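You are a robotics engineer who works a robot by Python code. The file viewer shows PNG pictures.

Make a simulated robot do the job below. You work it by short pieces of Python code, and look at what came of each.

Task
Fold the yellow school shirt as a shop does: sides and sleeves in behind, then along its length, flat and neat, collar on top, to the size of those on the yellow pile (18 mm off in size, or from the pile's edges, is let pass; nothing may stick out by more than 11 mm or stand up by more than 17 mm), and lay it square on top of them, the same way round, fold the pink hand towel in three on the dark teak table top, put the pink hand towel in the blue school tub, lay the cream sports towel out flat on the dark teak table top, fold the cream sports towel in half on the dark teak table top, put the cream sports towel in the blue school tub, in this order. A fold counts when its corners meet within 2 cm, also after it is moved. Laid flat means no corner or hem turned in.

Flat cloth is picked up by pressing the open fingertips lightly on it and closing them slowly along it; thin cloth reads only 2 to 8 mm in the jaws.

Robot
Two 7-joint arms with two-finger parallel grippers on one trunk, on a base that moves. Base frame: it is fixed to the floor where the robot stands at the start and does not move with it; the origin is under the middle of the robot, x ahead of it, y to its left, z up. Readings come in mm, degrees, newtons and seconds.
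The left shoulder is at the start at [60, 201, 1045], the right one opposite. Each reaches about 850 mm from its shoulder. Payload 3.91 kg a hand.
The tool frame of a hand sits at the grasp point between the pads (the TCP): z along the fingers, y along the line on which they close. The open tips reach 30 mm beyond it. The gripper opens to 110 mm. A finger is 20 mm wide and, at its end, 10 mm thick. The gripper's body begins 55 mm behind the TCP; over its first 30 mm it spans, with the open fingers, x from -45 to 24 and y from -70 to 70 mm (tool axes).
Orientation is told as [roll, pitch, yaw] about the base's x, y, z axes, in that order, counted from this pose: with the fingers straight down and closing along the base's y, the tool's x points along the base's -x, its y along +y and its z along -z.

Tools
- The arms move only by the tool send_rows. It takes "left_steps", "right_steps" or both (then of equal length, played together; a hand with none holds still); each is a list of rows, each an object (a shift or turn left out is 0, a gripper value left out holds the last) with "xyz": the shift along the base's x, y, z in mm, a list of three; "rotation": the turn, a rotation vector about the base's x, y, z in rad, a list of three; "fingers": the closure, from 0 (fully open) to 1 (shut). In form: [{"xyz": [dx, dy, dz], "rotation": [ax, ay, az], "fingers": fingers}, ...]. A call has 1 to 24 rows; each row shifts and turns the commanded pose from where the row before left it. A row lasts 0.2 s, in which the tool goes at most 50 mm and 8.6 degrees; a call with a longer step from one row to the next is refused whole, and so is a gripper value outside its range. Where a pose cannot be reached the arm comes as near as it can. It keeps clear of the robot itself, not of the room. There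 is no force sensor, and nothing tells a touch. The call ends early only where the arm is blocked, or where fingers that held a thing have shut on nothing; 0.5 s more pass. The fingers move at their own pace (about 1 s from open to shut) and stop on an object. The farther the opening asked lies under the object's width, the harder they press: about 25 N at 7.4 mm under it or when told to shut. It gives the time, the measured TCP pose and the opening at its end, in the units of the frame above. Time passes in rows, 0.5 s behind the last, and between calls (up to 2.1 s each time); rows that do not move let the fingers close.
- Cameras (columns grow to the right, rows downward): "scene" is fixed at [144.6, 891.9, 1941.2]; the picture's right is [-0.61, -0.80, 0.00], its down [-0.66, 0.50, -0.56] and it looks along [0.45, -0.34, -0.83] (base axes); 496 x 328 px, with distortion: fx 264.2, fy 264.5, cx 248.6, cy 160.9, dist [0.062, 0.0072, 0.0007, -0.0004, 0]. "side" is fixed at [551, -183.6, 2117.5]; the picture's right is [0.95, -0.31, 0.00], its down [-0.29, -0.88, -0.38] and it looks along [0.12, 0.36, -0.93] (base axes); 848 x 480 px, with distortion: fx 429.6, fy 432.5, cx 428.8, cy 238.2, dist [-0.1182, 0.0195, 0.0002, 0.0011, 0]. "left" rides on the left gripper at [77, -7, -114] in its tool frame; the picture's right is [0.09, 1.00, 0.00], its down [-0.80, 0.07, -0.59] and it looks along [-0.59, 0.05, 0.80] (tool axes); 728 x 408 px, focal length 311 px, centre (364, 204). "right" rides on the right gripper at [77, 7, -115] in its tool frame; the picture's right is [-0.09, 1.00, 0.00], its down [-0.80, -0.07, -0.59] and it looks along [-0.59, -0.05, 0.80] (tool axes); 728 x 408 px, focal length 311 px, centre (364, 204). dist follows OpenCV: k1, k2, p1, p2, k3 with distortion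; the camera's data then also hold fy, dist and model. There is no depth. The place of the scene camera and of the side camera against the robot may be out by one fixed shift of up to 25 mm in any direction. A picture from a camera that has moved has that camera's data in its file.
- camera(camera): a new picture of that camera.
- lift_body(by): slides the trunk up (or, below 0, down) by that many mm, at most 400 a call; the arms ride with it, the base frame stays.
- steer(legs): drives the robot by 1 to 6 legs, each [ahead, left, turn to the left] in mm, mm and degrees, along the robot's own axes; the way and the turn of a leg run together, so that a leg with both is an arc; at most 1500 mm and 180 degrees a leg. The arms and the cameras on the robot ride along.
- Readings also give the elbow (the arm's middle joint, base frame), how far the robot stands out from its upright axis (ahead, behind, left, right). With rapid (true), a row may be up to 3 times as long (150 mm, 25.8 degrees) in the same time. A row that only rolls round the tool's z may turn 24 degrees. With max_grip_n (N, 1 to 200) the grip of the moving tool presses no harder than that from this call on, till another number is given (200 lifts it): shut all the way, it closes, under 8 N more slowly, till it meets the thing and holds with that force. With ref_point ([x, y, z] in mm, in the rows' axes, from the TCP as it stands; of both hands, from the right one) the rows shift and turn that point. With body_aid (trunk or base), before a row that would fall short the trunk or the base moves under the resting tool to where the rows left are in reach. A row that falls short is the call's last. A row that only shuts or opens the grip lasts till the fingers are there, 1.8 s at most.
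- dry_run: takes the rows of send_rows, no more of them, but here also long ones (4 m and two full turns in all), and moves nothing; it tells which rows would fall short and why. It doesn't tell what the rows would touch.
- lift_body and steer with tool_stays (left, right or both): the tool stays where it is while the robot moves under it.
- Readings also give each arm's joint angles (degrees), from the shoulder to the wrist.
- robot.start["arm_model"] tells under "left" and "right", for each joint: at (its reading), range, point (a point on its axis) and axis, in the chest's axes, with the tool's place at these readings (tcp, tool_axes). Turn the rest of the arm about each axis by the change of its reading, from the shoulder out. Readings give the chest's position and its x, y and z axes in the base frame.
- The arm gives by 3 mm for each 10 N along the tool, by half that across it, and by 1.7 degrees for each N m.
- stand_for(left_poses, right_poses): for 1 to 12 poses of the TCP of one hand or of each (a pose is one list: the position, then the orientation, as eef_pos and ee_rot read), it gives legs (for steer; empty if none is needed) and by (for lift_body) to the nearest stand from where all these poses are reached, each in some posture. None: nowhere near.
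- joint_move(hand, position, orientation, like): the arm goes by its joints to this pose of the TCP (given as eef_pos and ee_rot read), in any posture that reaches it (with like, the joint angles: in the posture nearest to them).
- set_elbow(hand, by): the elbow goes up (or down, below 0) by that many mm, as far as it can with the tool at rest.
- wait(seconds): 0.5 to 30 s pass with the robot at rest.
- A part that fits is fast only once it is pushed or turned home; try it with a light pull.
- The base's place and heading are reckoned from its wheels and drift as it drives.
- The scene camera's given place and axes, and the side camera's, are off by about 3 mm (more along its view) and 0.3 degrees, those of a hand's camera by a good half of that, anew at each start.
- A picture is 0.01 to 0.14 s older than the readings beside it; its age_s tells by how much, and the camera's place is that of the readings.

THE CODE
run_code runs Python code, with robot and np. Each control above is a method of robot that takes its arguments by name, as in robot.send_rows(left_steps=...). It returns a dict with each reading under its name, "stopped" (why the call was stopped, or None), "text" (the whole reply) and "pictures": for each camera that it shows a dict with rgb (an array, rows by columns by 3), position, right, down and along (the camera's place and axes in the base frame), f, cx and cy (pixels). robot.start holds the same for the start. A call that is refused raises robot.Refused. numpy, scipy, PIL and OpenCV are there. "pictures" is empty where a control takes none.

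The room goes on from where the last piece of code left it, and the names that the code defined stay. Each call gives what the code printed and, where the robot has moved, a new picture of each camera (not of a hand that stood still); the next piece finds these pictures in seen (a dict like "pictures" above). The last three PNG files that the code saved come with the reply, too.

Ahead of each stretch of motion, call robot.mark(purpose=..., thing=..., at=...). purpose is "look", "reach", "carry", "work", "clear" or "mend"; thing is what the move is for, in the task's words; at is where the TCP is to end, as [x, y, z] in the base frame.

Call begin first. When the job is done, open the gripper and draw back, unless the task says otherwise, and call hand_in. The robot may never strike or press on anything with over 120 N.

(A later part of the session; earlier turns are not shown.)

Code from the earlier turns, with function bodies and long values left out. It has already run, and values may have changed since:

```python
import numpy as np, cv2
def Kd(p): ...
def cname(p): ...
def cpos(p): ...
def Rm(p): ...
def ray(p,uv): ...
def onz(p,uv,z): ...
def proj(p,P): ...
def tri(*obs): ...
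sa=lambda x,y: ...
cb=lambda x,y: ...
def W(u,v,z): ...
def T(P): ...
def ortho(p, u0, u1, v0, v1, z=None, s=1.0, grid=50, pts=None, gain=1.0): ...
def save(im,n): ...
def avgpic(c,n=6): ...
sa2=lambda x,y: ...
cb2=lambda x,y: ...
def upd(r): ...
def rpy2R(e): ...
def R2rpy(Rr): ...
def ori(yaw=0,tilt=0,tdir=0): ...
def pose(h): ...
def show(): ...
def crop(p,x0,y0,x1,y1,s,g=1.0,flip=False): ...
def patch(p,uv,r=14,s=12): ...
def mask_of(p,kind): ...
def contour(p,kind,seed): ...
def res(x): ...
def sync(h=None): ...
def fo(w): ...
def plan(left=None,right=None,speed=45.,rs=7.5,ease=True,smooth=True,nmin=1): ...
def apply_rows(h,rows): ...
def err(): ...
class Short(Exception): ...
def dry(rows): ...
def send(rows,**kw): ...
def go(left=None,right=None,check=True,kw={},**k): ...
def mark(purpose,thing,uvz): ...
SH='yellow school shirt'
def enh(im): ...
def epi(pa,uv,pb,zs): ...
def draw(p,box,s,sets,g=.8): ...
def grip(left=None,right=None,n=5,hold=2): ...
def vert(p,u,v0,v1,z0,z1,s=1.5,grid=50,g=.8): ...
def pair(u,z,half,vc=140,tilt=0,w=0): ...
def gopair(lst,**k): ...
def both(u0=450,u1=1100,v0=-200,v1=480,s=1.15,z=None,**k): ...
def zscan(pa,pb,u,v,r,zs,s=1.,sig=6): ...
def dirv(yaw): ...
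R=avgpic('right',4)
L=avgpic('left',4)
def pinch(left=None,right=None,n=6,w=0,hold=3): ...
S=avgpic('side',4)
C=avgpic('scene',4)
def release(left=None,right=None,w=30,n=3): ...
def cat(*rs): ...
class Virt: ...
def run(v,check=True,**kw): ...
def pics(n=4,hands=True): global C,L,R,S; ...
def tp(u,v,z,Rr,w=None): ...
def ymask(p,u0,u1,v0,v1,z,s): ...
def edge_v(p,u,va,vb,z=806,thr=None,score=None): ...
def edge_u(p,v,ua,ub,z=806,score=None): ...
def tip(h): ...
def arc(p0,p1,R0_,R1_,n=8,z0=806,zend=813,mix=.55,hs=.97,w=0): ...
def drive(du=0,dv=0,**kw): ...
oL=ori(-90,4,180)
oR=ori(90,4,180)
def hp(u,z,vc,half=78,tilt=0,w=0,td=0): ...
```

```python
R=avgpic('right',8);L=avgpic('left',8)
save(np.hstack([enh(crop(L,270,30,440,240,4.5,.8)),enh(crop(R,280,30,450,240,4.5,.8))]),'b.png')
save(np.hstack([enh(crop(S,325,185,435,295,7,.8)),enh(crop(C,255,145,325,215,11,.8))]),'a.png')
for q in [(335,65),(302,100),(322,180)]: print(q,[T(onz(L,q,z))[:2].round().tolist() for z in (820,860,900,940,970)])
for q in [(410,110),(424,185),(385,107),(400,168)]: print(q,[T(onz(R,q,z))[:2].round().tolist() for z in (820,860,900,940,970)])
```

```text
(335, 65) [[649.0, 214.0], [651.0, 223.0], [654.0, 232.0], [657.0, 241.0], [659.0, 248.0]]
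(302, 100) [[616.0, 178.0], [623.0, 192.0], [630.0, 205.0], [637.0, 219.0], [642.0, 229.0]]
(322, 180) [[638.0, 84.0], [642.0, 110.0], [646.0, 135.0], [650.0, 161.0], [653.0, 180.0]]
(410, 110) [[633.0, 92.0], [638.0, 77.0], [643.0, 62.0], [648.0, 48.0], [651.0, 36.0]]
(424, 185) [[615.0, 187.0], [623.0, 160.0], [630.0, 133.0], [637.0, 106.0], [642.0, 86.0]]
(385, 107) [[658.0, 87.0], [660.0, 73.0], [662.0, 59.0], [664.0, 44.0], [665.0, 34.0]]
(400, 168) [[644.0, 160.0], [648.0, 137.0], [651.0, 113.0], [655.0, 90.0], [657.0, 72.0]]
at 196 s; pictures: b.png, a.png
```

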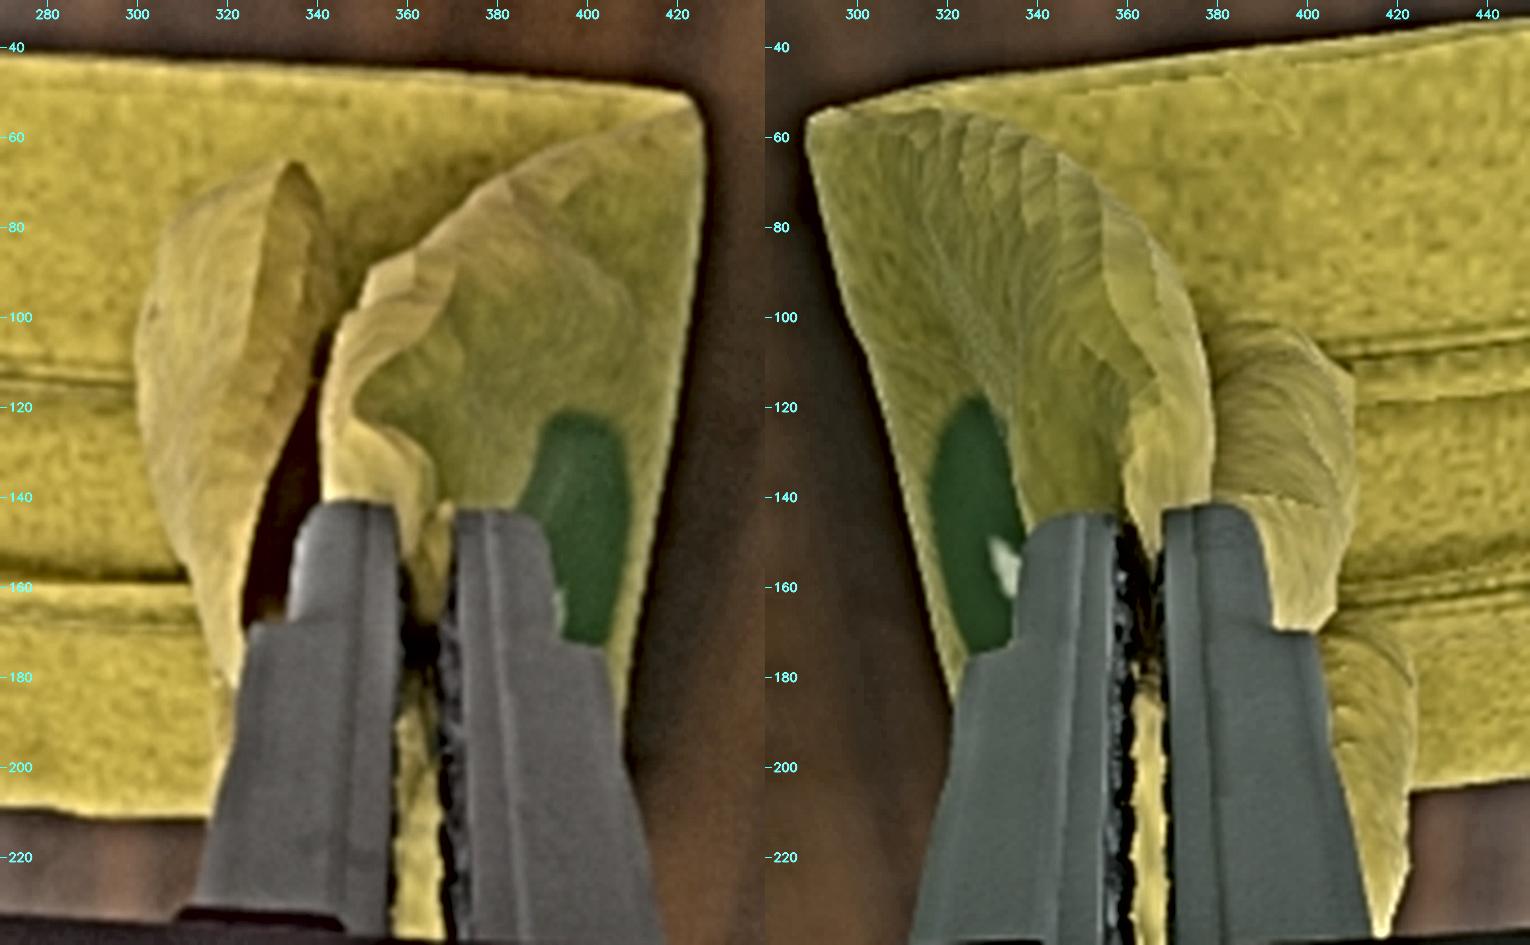

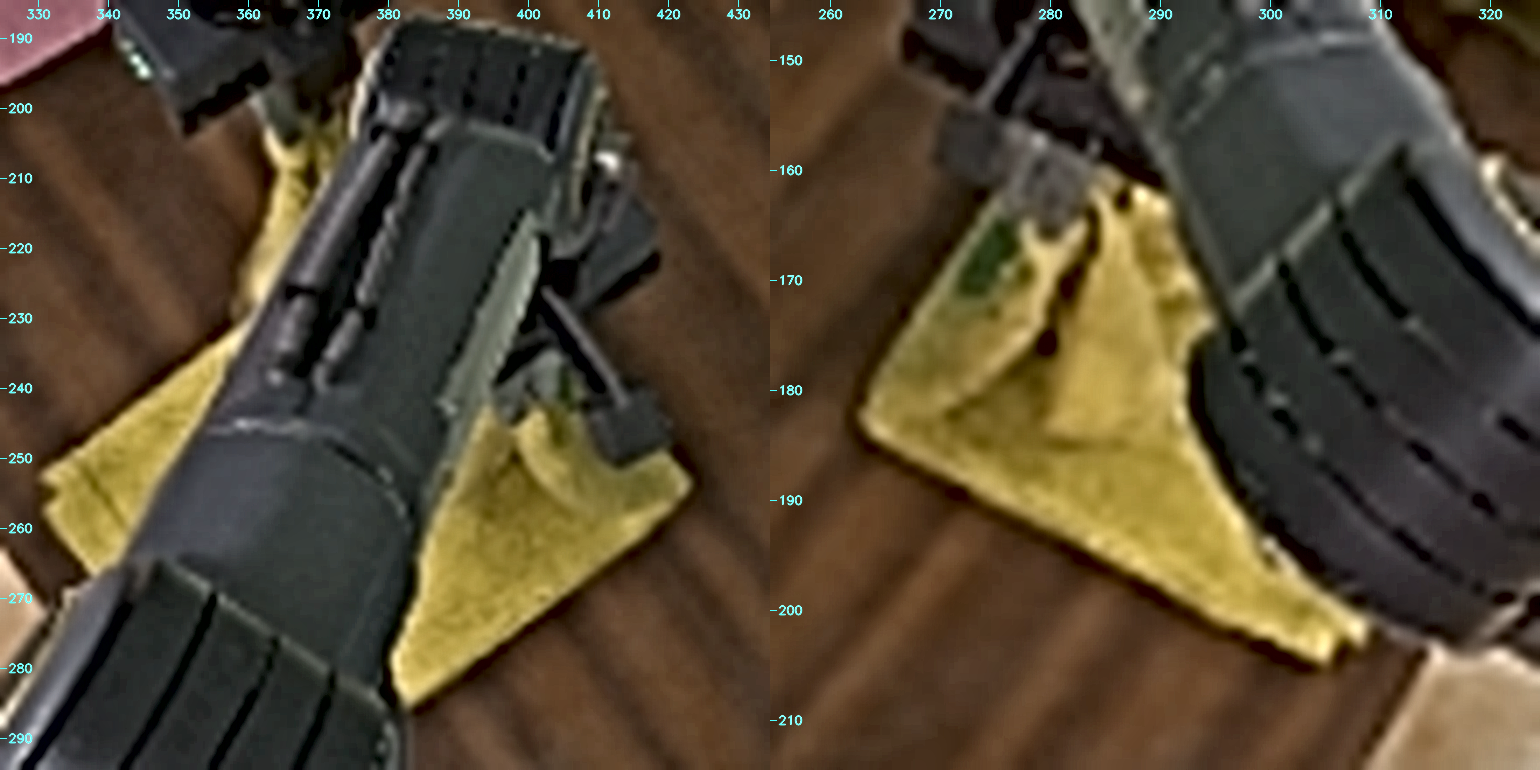

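```python
zs=[820,840,860,880,900,920]
ptsL=[(335,65),(300,105),(322,180),(343,100)]
a=draw(S,(340,190,400,250),12,[epi(L,q,S,zs) for q in ptsL]);b=draw(C,(260,155,305,200),16,[epi(L,q,C,zs) for q in ptsL])
save(np.hstack([a,b]),'c.png')
for o in [((L,(335,65)),(C,(280,184))),((L,(335,65)),(S,(359,228))),((L,(300,105)),(C,(291,185))),((R,(416,238)),(C,(280,184))),((R,(416,238)),(L,(335,65))),((R,(424,185)),(L,(300,105)))]:
    X,e=tri(*o);print(T(X).round(),e)
```

```text
[650. 223. 866.] [2.5, 2.5]
[640. 221. 836.] [9.9, 9.9]
[612. 169. 812.] [1.1, 1.1]
[639. 224. 874.] [7.3, 7.3]
[642. 225. 872.] [10.3, 10.3]
[617. 178. 834.] [0.6, 0.6]
at 196 s; pictures: c.png
```

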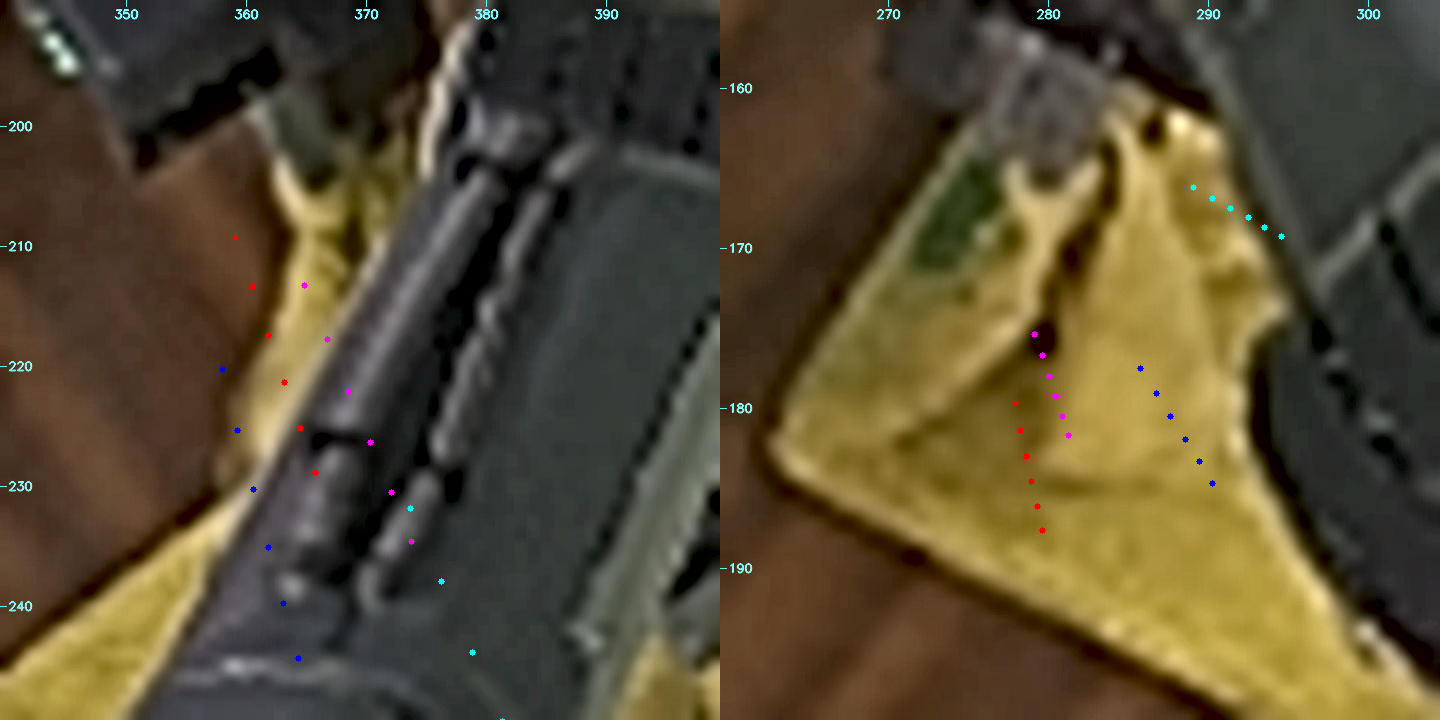

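```python
gopair([hp(668,965,127),hp(635,932,125),hp(580,877,127),hp(538,833,128.5),hp(523,817,128.5)],speed=20);show();print(err());pics()
save(both(u0=430,u1=820,v0=-50,v1=320,s=2.1,z=815),'a.png')
save(np.hstack([enh(ortho(L,460,790,60,270,z=815,s=3,grid=20)),enh(ortho(R,460,790,-10,200,z=815,s=3,grid=20))]),'b.png')
```

```text
left uvz [522.7 206.8 848.3] fing [ 0.  0. -1.] close [1. 0. 0.] w 4.8 q [  2.  55.  18. 125. -85.  34.   4.] elb [ 530.  382. 1312.]
right uvz [523.8  51.  849. ] fing [ 0.    0.01 -1.  ] close [-1.   -0.01 -0.  ] w 3.9 q [-31.  57. -10. 121. -43.  14. -23.] elb [ 492.  -21. 1357.]
base [187. 109.] 18.7 chest z 1135.0 t 199.0
{'left': ([-0.3, 0.3, 1.3], 0.1), 'right': ([0.8, 0.5, 2.0], 0.4)}
at 206 s; pictures: scene, right, left, side, a.png, b.png
```

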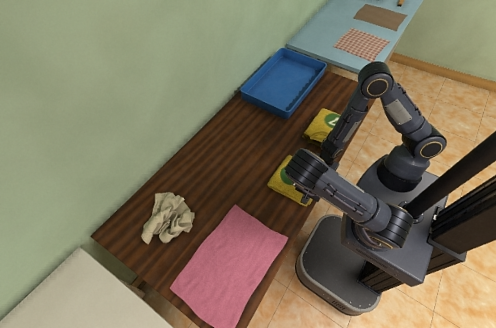

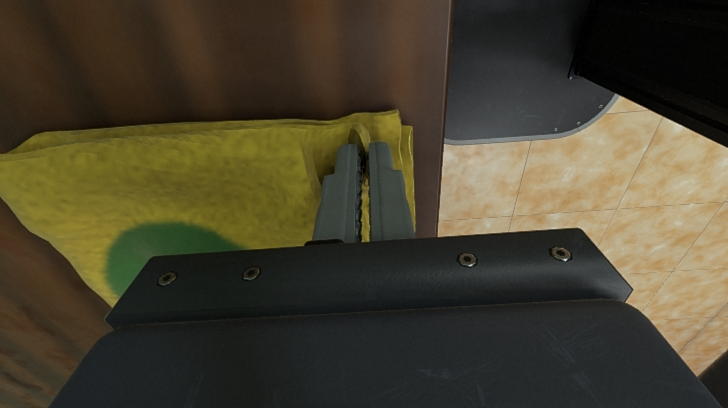

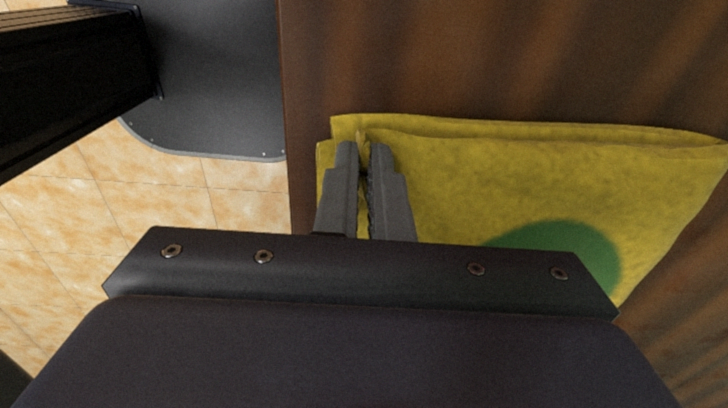

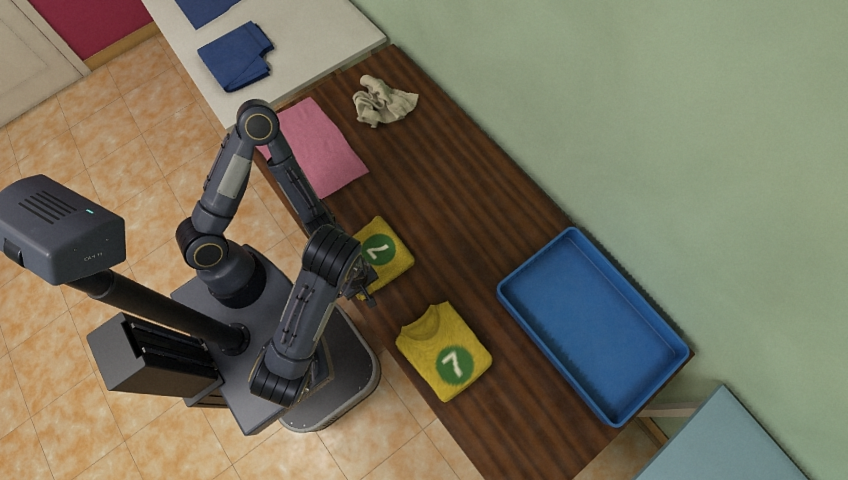

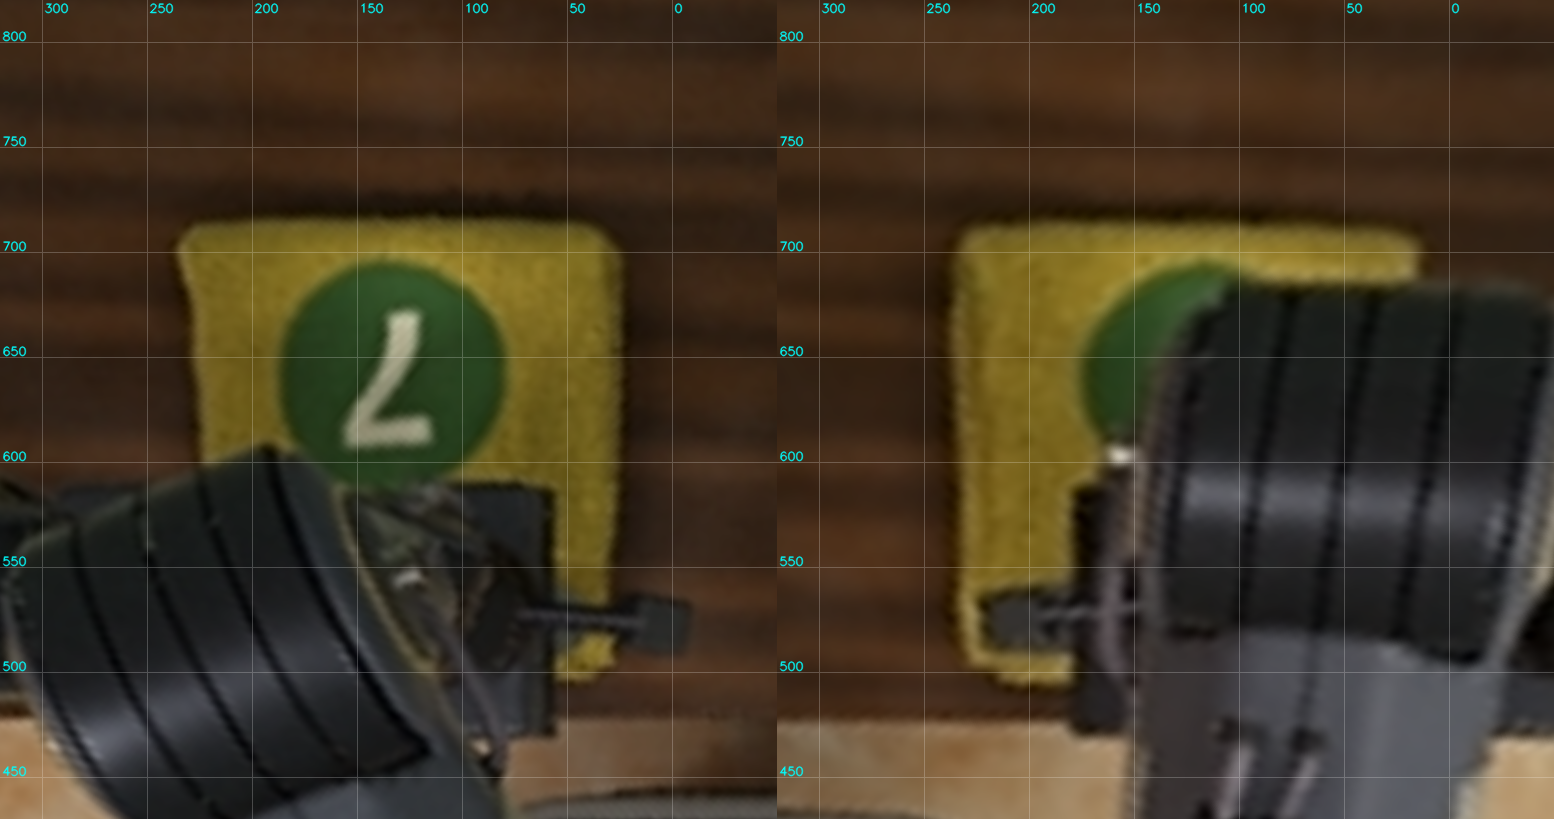

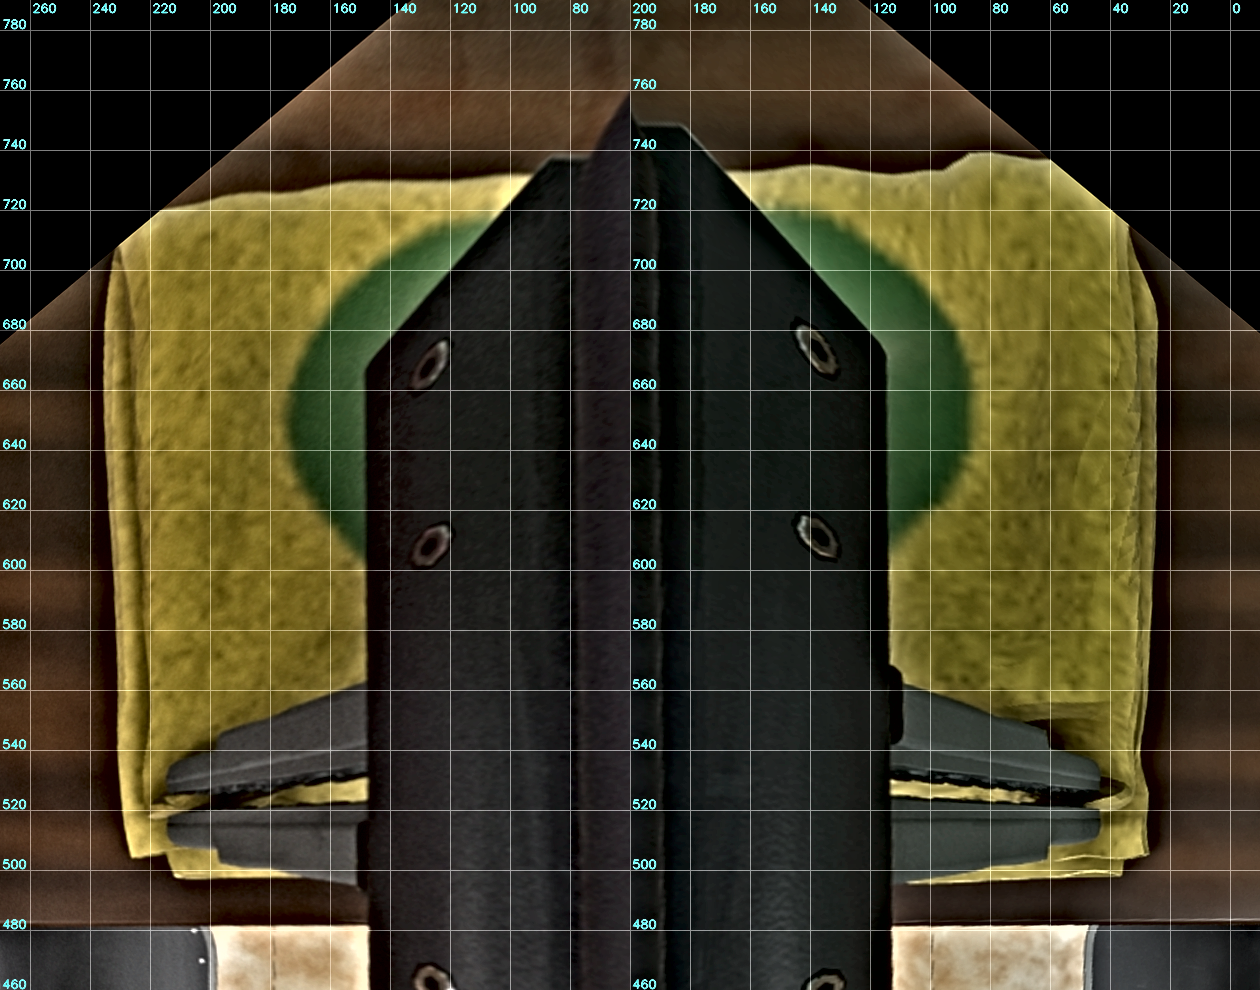

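```python
mark('clear',SH,(500,40,930))
with Virt() as v:
    v.add(release(left=(-13,0,2),right=(-13,0,2),w=30,n=4))
    lst=[hp(500,825,128.5,w=30),hp(470,826,128.5,w=30),hp(470,860,128.5,w=30),hp(530,915,128.5,half=85,w=30)]
    v.add(plan(left=[a for a,b in lst],right=[b for a,b in lst],speed=20))
run(v);show();pics()
save(both(u0=430,u1=820,v0=-50,v1=320,s=2.1,z=820),'a.png')
save(np.hstack([enh(ortho(L,440,770,40,270,z=820,s=3,grid=20)),enh(ortho(R,440,770,-10,220,z=820,s=3,grid=20))]),'b.png')
```

```text
left uvz [530.1 213.9 944.3] fing [ 0.  0. -1.] close [1. 0. 0.] w 29.8 q [  7.  39.  30. 127. -60.  44. -17.] elb [ 462.  421. 1374.]
right uvz [530.7  43.8 946. ] fing [-0.  0. -1.] close [-1.   -0.01  0.  ] w 29.9 q [-26.  39.   0. 122. -35.  32. -33.] elb [ 438.  -99. 1414.]
base [187. 109.] 18.7 chest z 1135.0 t 209.2
at 209 s; pictures: scene, right, left, side, a.png, b.png
```

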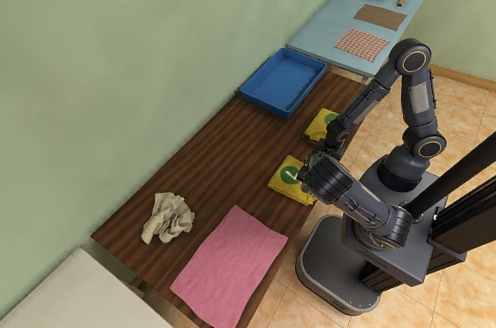

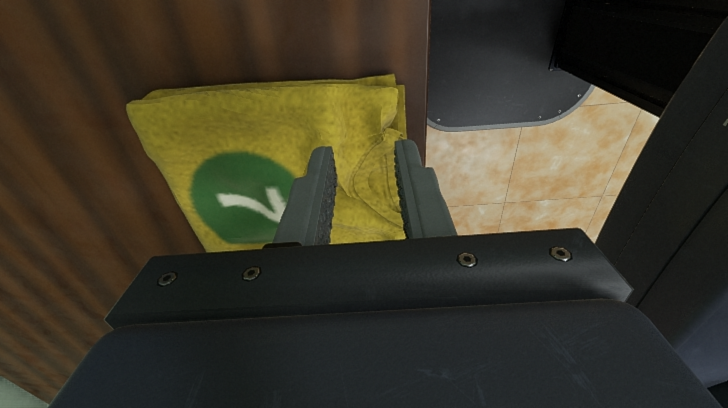

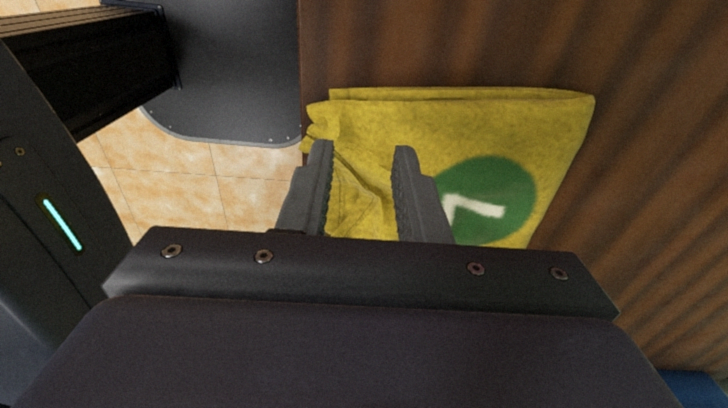

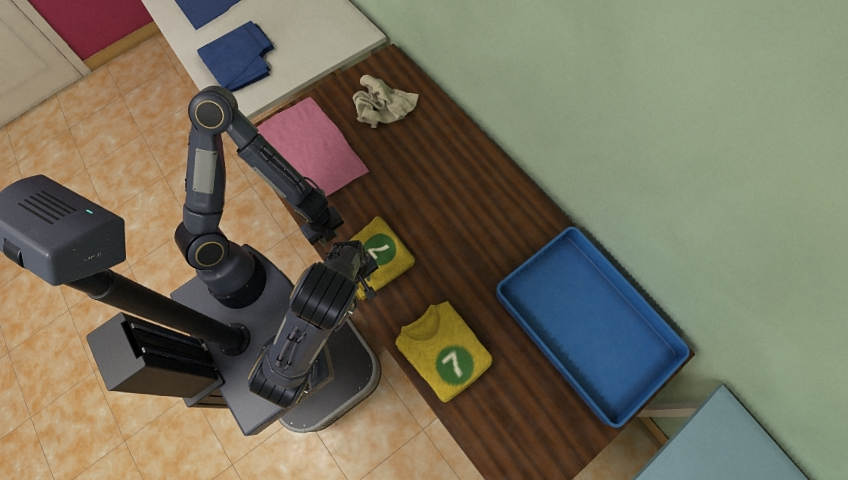

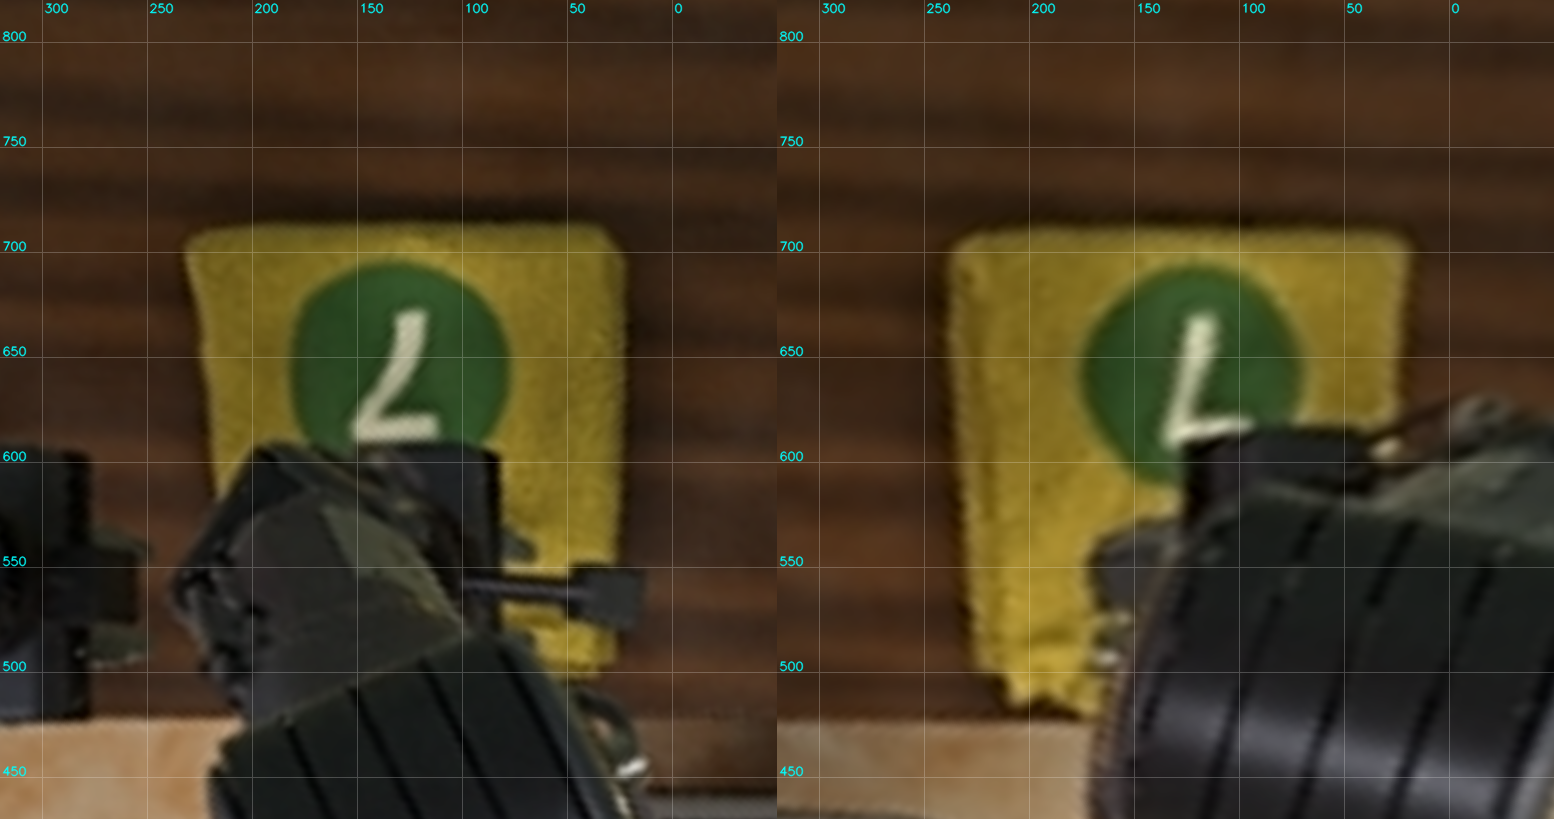

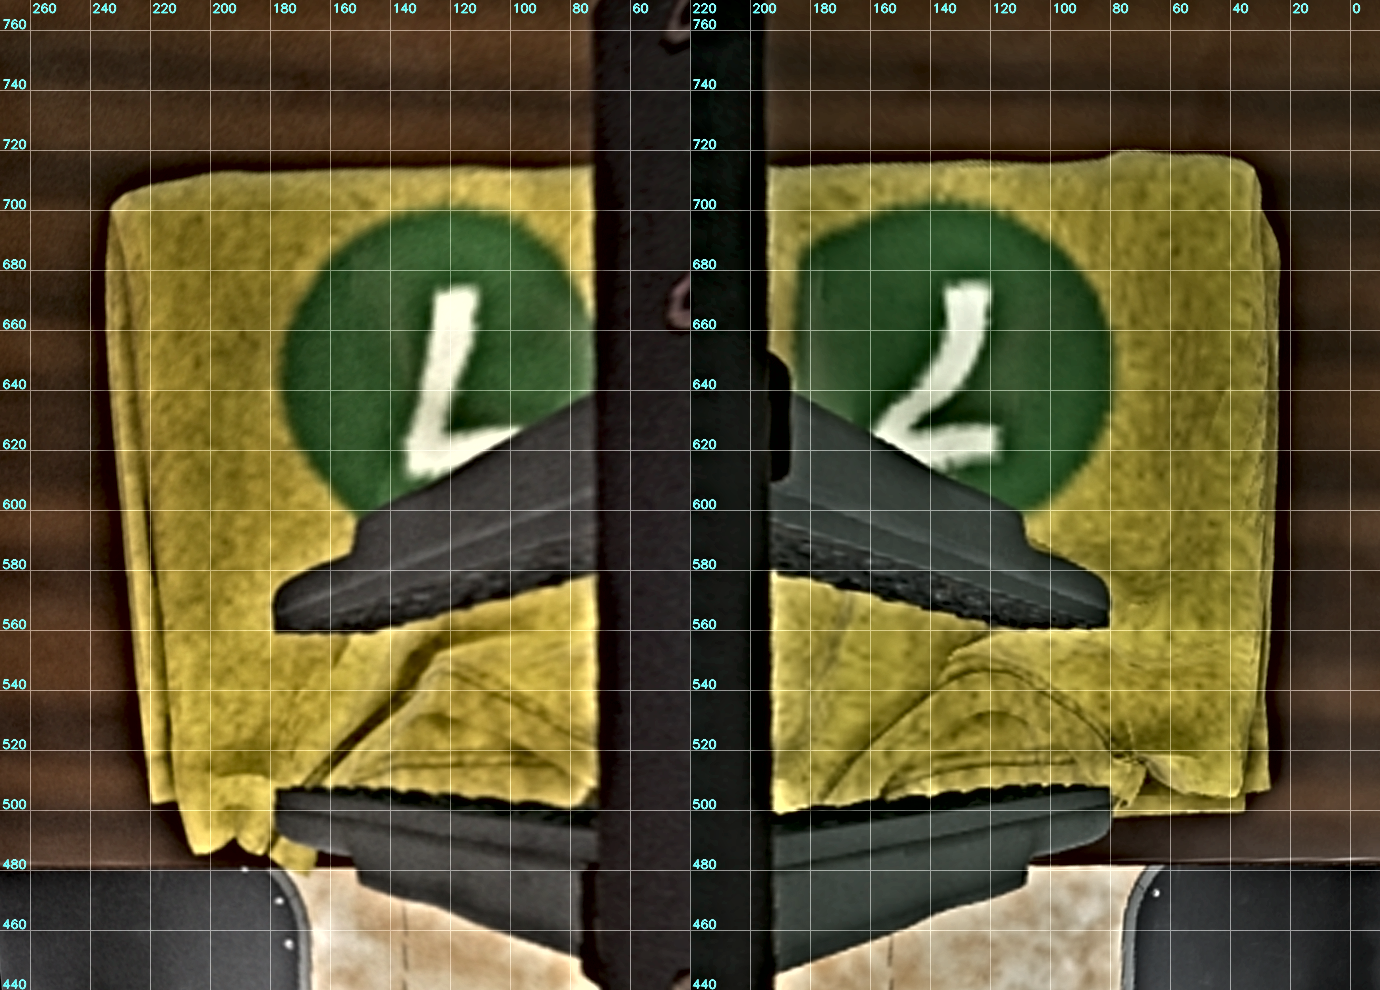

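```python
def feat(p,u0,u1,v0,v1,z,s):
    im=ortho(p,u0,u1,v0,v1,z=z,s=s,grid=0).astype(np.float32)
    g=np.log(im[...,0]+im[...,1]+10)
    return cv2.GaussianBlur(g,(0,0),.7*s)-cv2.GaussianBlur(g,(0,0),3*s),im
def hmap(pa,pb,u0,u1,v0,v1,zs,s=1.,win=6,du=0):
    sc=[]
    for z in zs:
        a,ia=feat(pa,u0,u1,v0,v1,z,s);b,ib=feat(pb,u0+du,u1+du,v0,v1,z,s)
        G=lambda x:cv2.GaussianBlur(x,(0,0),win*s)
        c=G(a*b)/np.sqrt(G(a*a)*G(b*b)+1e-12)
        ok=lambda im:((im[...,1]-im[...,2])>14)
        sc.append(c*(ok(ia)&ok(ib)|((ia.min(2)>120)&(ib.min(2)>100))))
    sc=np.array(sc);return np.array(zs)[sc.argmax(0)],sc.max(0)
def showh(h,c,u0,u1,v0,v1,step=15,thr=.35,s=1.):
    print('     ',' '.join('%4d'%v for v in np.arange(v1,v0,-step)))
    for u in np.arange(u1,u0,-step):
        i=int((u1-u)*s);print('%4d '%u,' '.join(('%4d'%(h[i,int((v1-v)*s)]-802.5) if c[i,int((v1-v)*s)]>thr else '   .') for v in np.arange(v1,v0,-step)))
R=avgpic('right',10);L=avgpic('left',12);R8,L8=R,L
for du in (0,1,2):
    h,c=hmap(L,R,480,730,60,210,np.arange(804,856,1.),du=du);print(du,c.mean())
h,c=hmap(L,R,480,730,60,210,np.arange(804,856,1.),du=1);showh(h,c,480,730,60,210,10)
save(np.hstack([enh(crop(L,285,75,425,245,5.2,.8)),enh(crop(R,290,65,430,235,5.2,.8))]),'b.png')
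```

```text
0 0.26217318
1 0.30796415
2 0.32956865
       210  200  190  180  170  160  150  140  130  120  110  100   90   80   70
 730     .    8    9   15   19   24   23   23   24    1    1    1    1    .    1
 720     .    9   10   19   25   27   26   24   27   24   14   20   22    .    .
 710     .    .   10   21   29   34   36   37   34   24   19   26   26    .    .
 700     .    .    .   23   29   36   45   46   40   24   24   26   27    .    .
 690     .    .    .    .   31   31   48   52   30   29   28   26   28    .    .
 680     .    .    .    .   32   32   31   30   24   24   25   25   24    .    .
 670     .    .    .    .   32   32   32   24   24   24   24   24   23   23    .
 660     .    .    .   27    .   30   24   23   23   24   24   24    .    .    .
 650     .    .    .    .    .    .   25   24   24   24   24   48    .   18    .
 640     .    .    .    .    .    .    .   27   25   25   24   48    .   26    .
 630     .    .    .    .   30    .   33    .   29   27   28    .    .    .    .
 620     .    .    .    .    .    .   33   33   33   25   28    .    .    .    .
 610     .    .    .    .    .    .    .    .   24    .    .    .    .    .    .
 600     .    .    .    .    .    .    .    .    .    .    .    .    .    .    .
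 590     .    .    .    .    .    .    .    .    .    .    .    .    .    .    .
 580     1    .    .    .    .    .    .    .    .    .    .    .    .    .    .
 570     .    .    .    .    .    .    .    .    .    .    .    .    .    .    .
 560     1    .    .    .    .    .    .    .    .    .    .    .    .    .    .
 550     1    1    .    .    .    .    .    .   22   22    .   19    .    .    .
 540     1    1    .    .    .   24   21   21   22    .   14   17   18   27    .
 530     1    2    .    .    .   22   22   22    .   12   13   16   18    .    .
 520     .    2    .    .   22   22   22    .   10    4    4    .    .    .    .
 510     .    2    .    .    .    .    .    .    3    3    .    .    .    .    .
 500     .    .    .    .    .    .    .    .    .    .    .    .    .    .    .
 490     .    .    .    .    .    .    .    .    .    .    .    .    .    .    .
at 209 s; pictures: b.png
```

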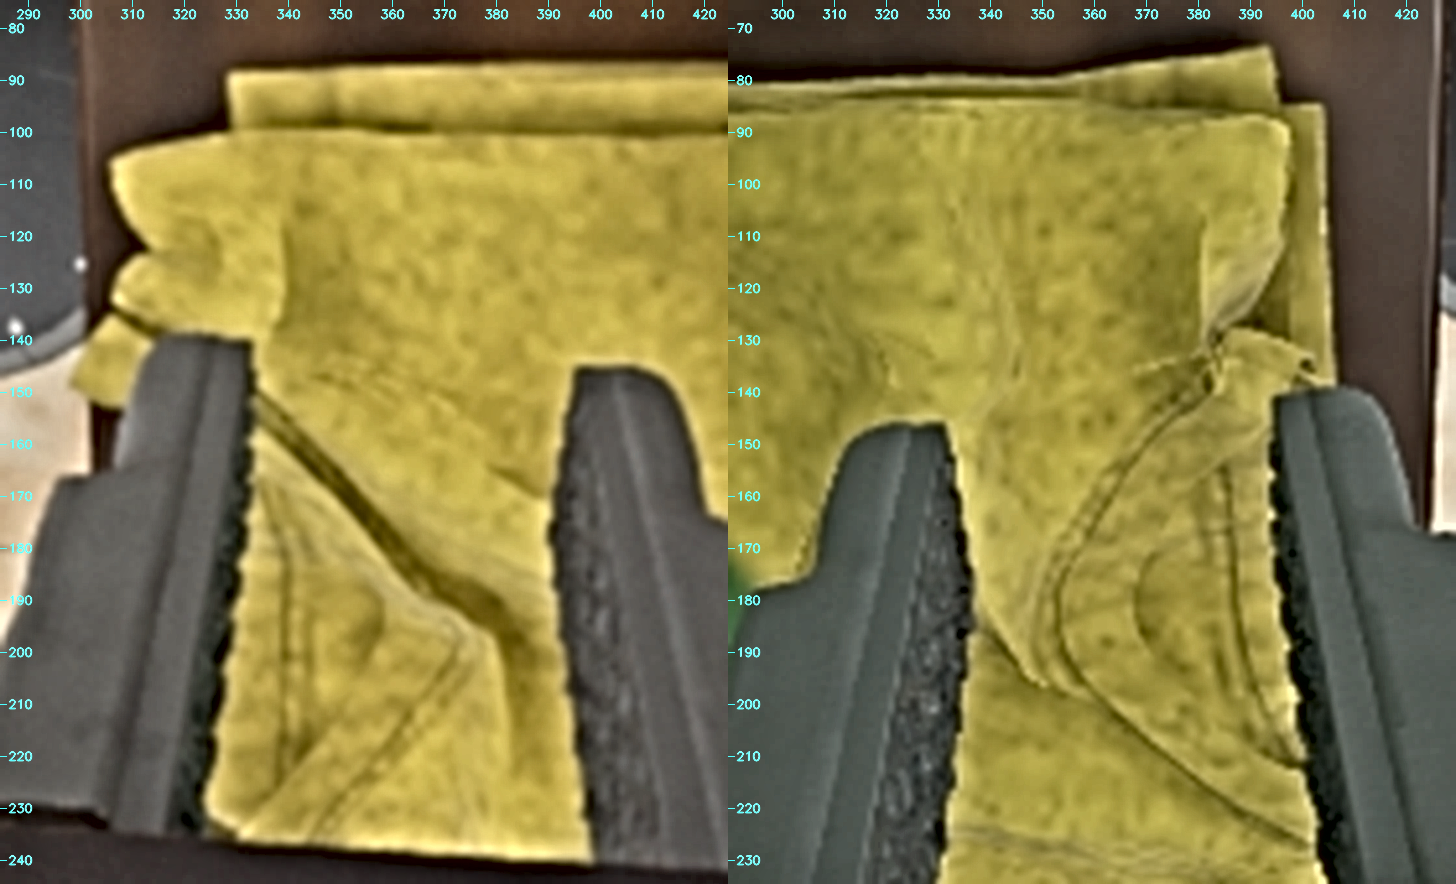

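```python
mark('work',SH,(466,66,841))
def hp2(u,z,vl,vr,w,tilt=0,td=0): return tp(u,vl,z,ori(-90,tilt,td),w),tp(u,vr,z,ori(90,tilt,td),w)
gopair([hp2(540,845,194,66,4),hp2(533,816,192,66,4),hp2(505,812.5,192,66,4),hp2(468,810,192,66,4),hp2(468,850,196,62,20),hp2(520,915,212,45,100)],speed=18)
show();pics(6)
save(np.hstack([enh(ortho(L,440,740,40,270,z=818,s=3.2,grid=20)),enh(ortho(R,440,740,-10,220,z=818,s=3.2,grid=20))]),'b.png')
save(np.hstack([enh(crop(L,285,75,425,245,5.2,.8)),enh(crop(R,290,65,430,235,5.2,.8))]),'a.png')
```

```text
left uvz [520.7 212.2 944.7] fing [-0. -0. -1.] close [ 1.  0. -0.] w 99.7 q [  5.  38.  29. 128. -60.  43. -16.] elb [ 459.  416. 1379.]
right uvz [520.2  45.5 946.7] fing [-0.    0.01 -1.  ] close [-1.   -0.01  0.  ] w 100.4 q [-28.  38.  -1. 124. -34.  31. -32.] elb [ 432.  -96. 1418.]
base [187. 109.] 18.7 chest z 1134.4 t 213.3
at 213 s; pictures: scene, right, left, side, b.png, a.png
```

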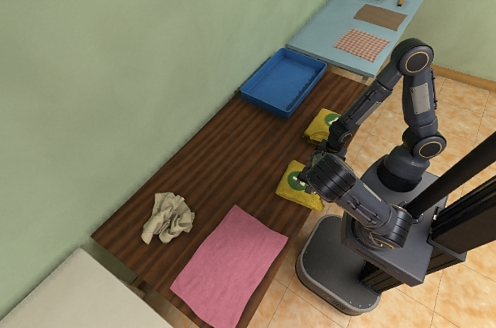

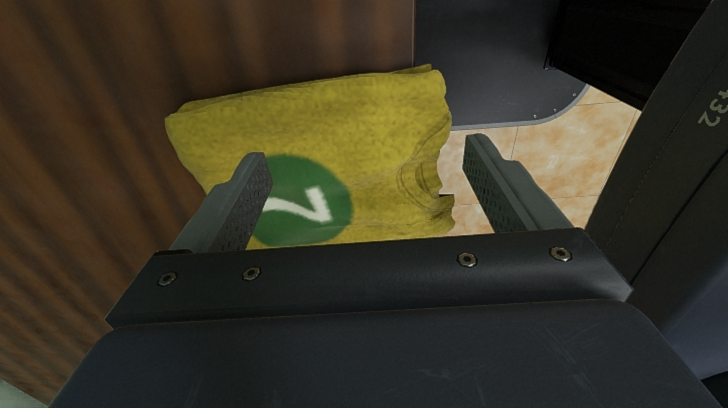

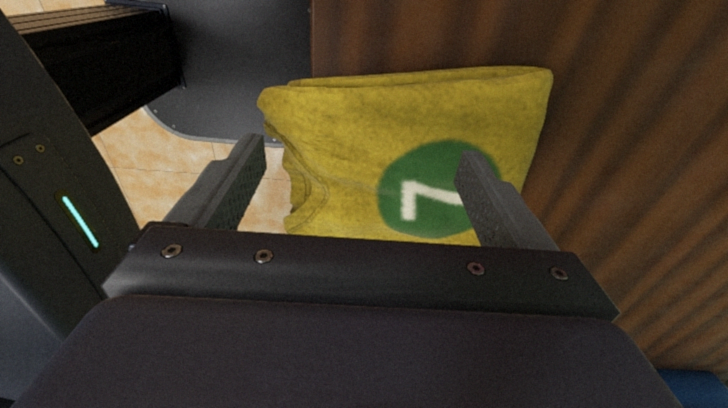

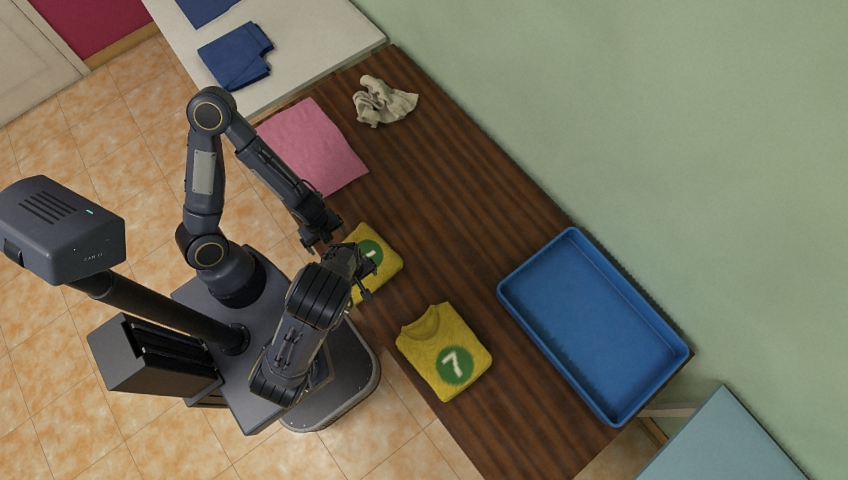

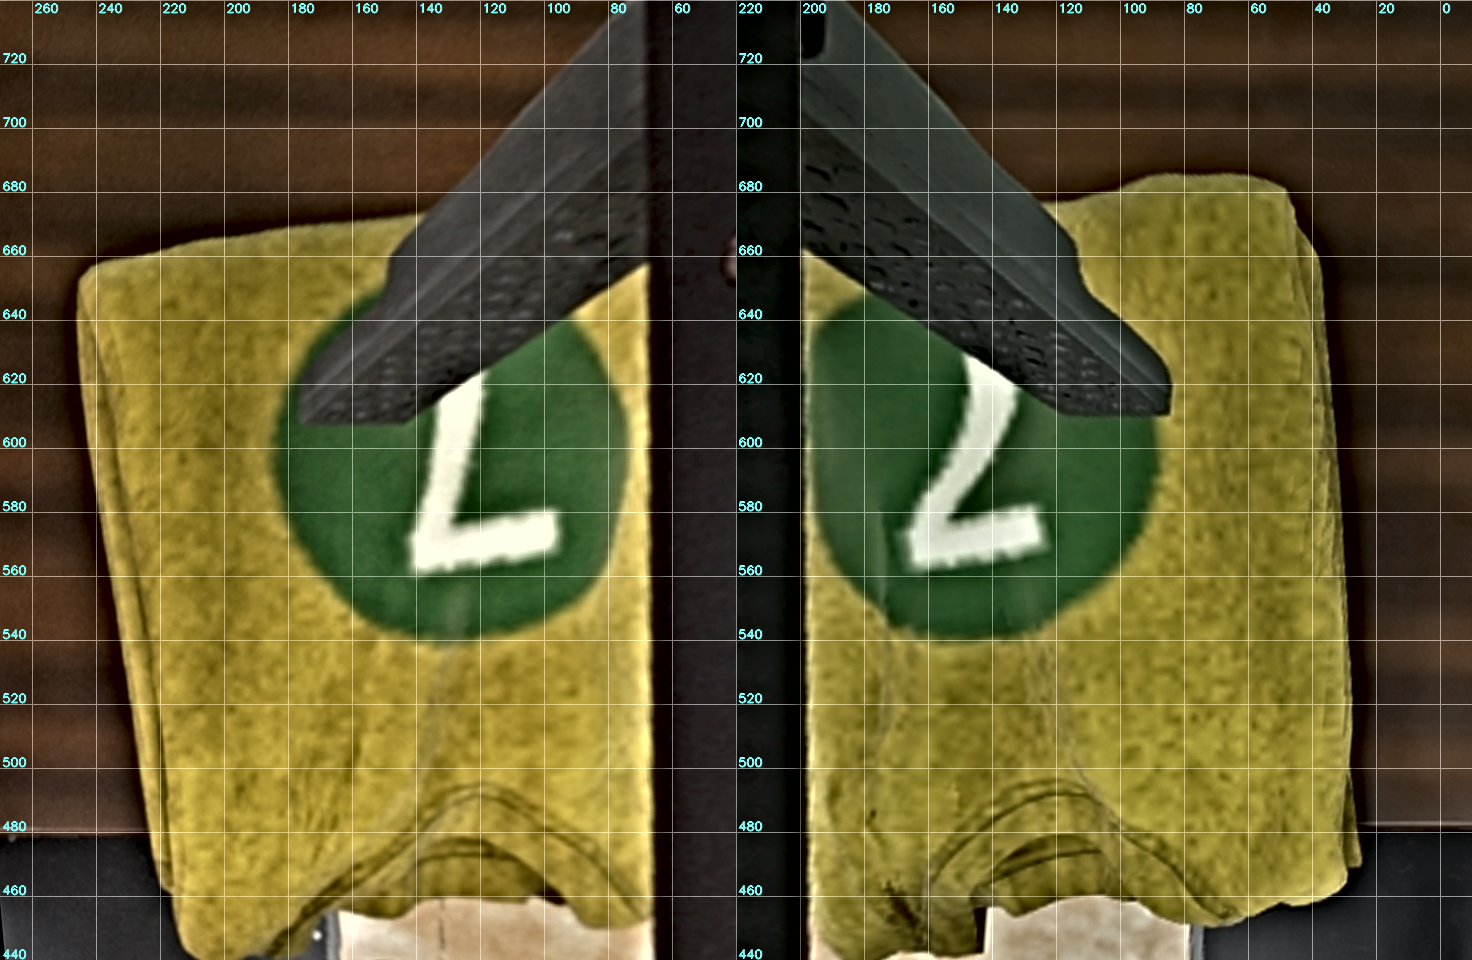

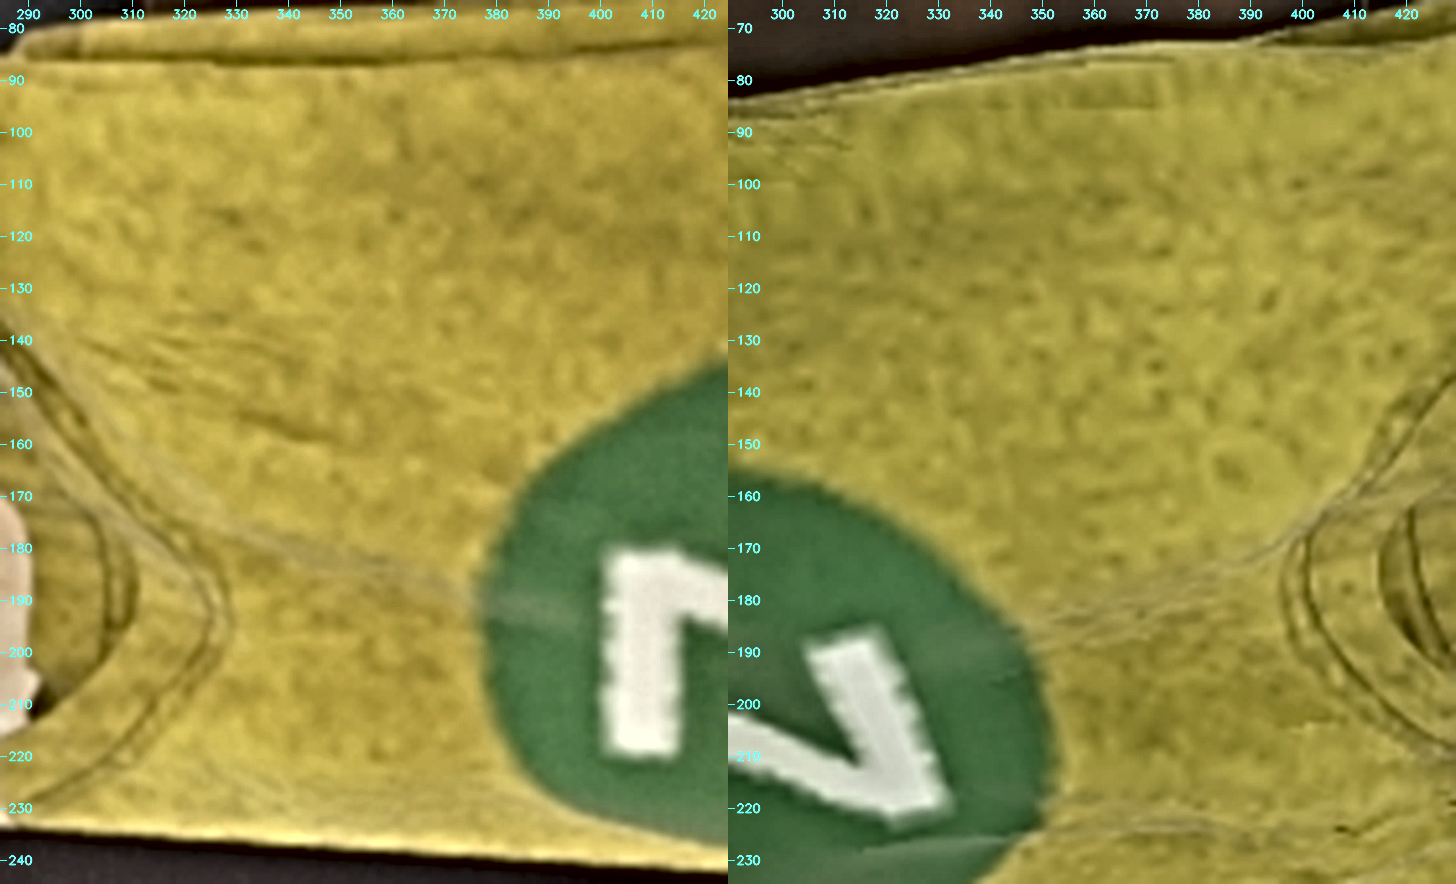

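```python
oHL=ori(-90,88,0);oHR=ori(90,88,0)
P=lambda uvz,Rr:[float(a) for a in W(*uvz)]+[float(a) for a in R2rpy(Rr)]
print(R2rpy(oHL),R2rpy(oHR))
print(robot.stand_for(left_poses=[P((370,205,810),oHL),P((449,200,805),oHL)],right_poses=[P((370,45,810),oHR),P((449,50,805),oHR)])['text'])
```

```text
[ 88.    0.  -70.5] [-88.   -0.  109.5]
legs: [[-225.0, 0.0, 0.0]]
by: 0.0
at 213 s; pictures: scene, side
```

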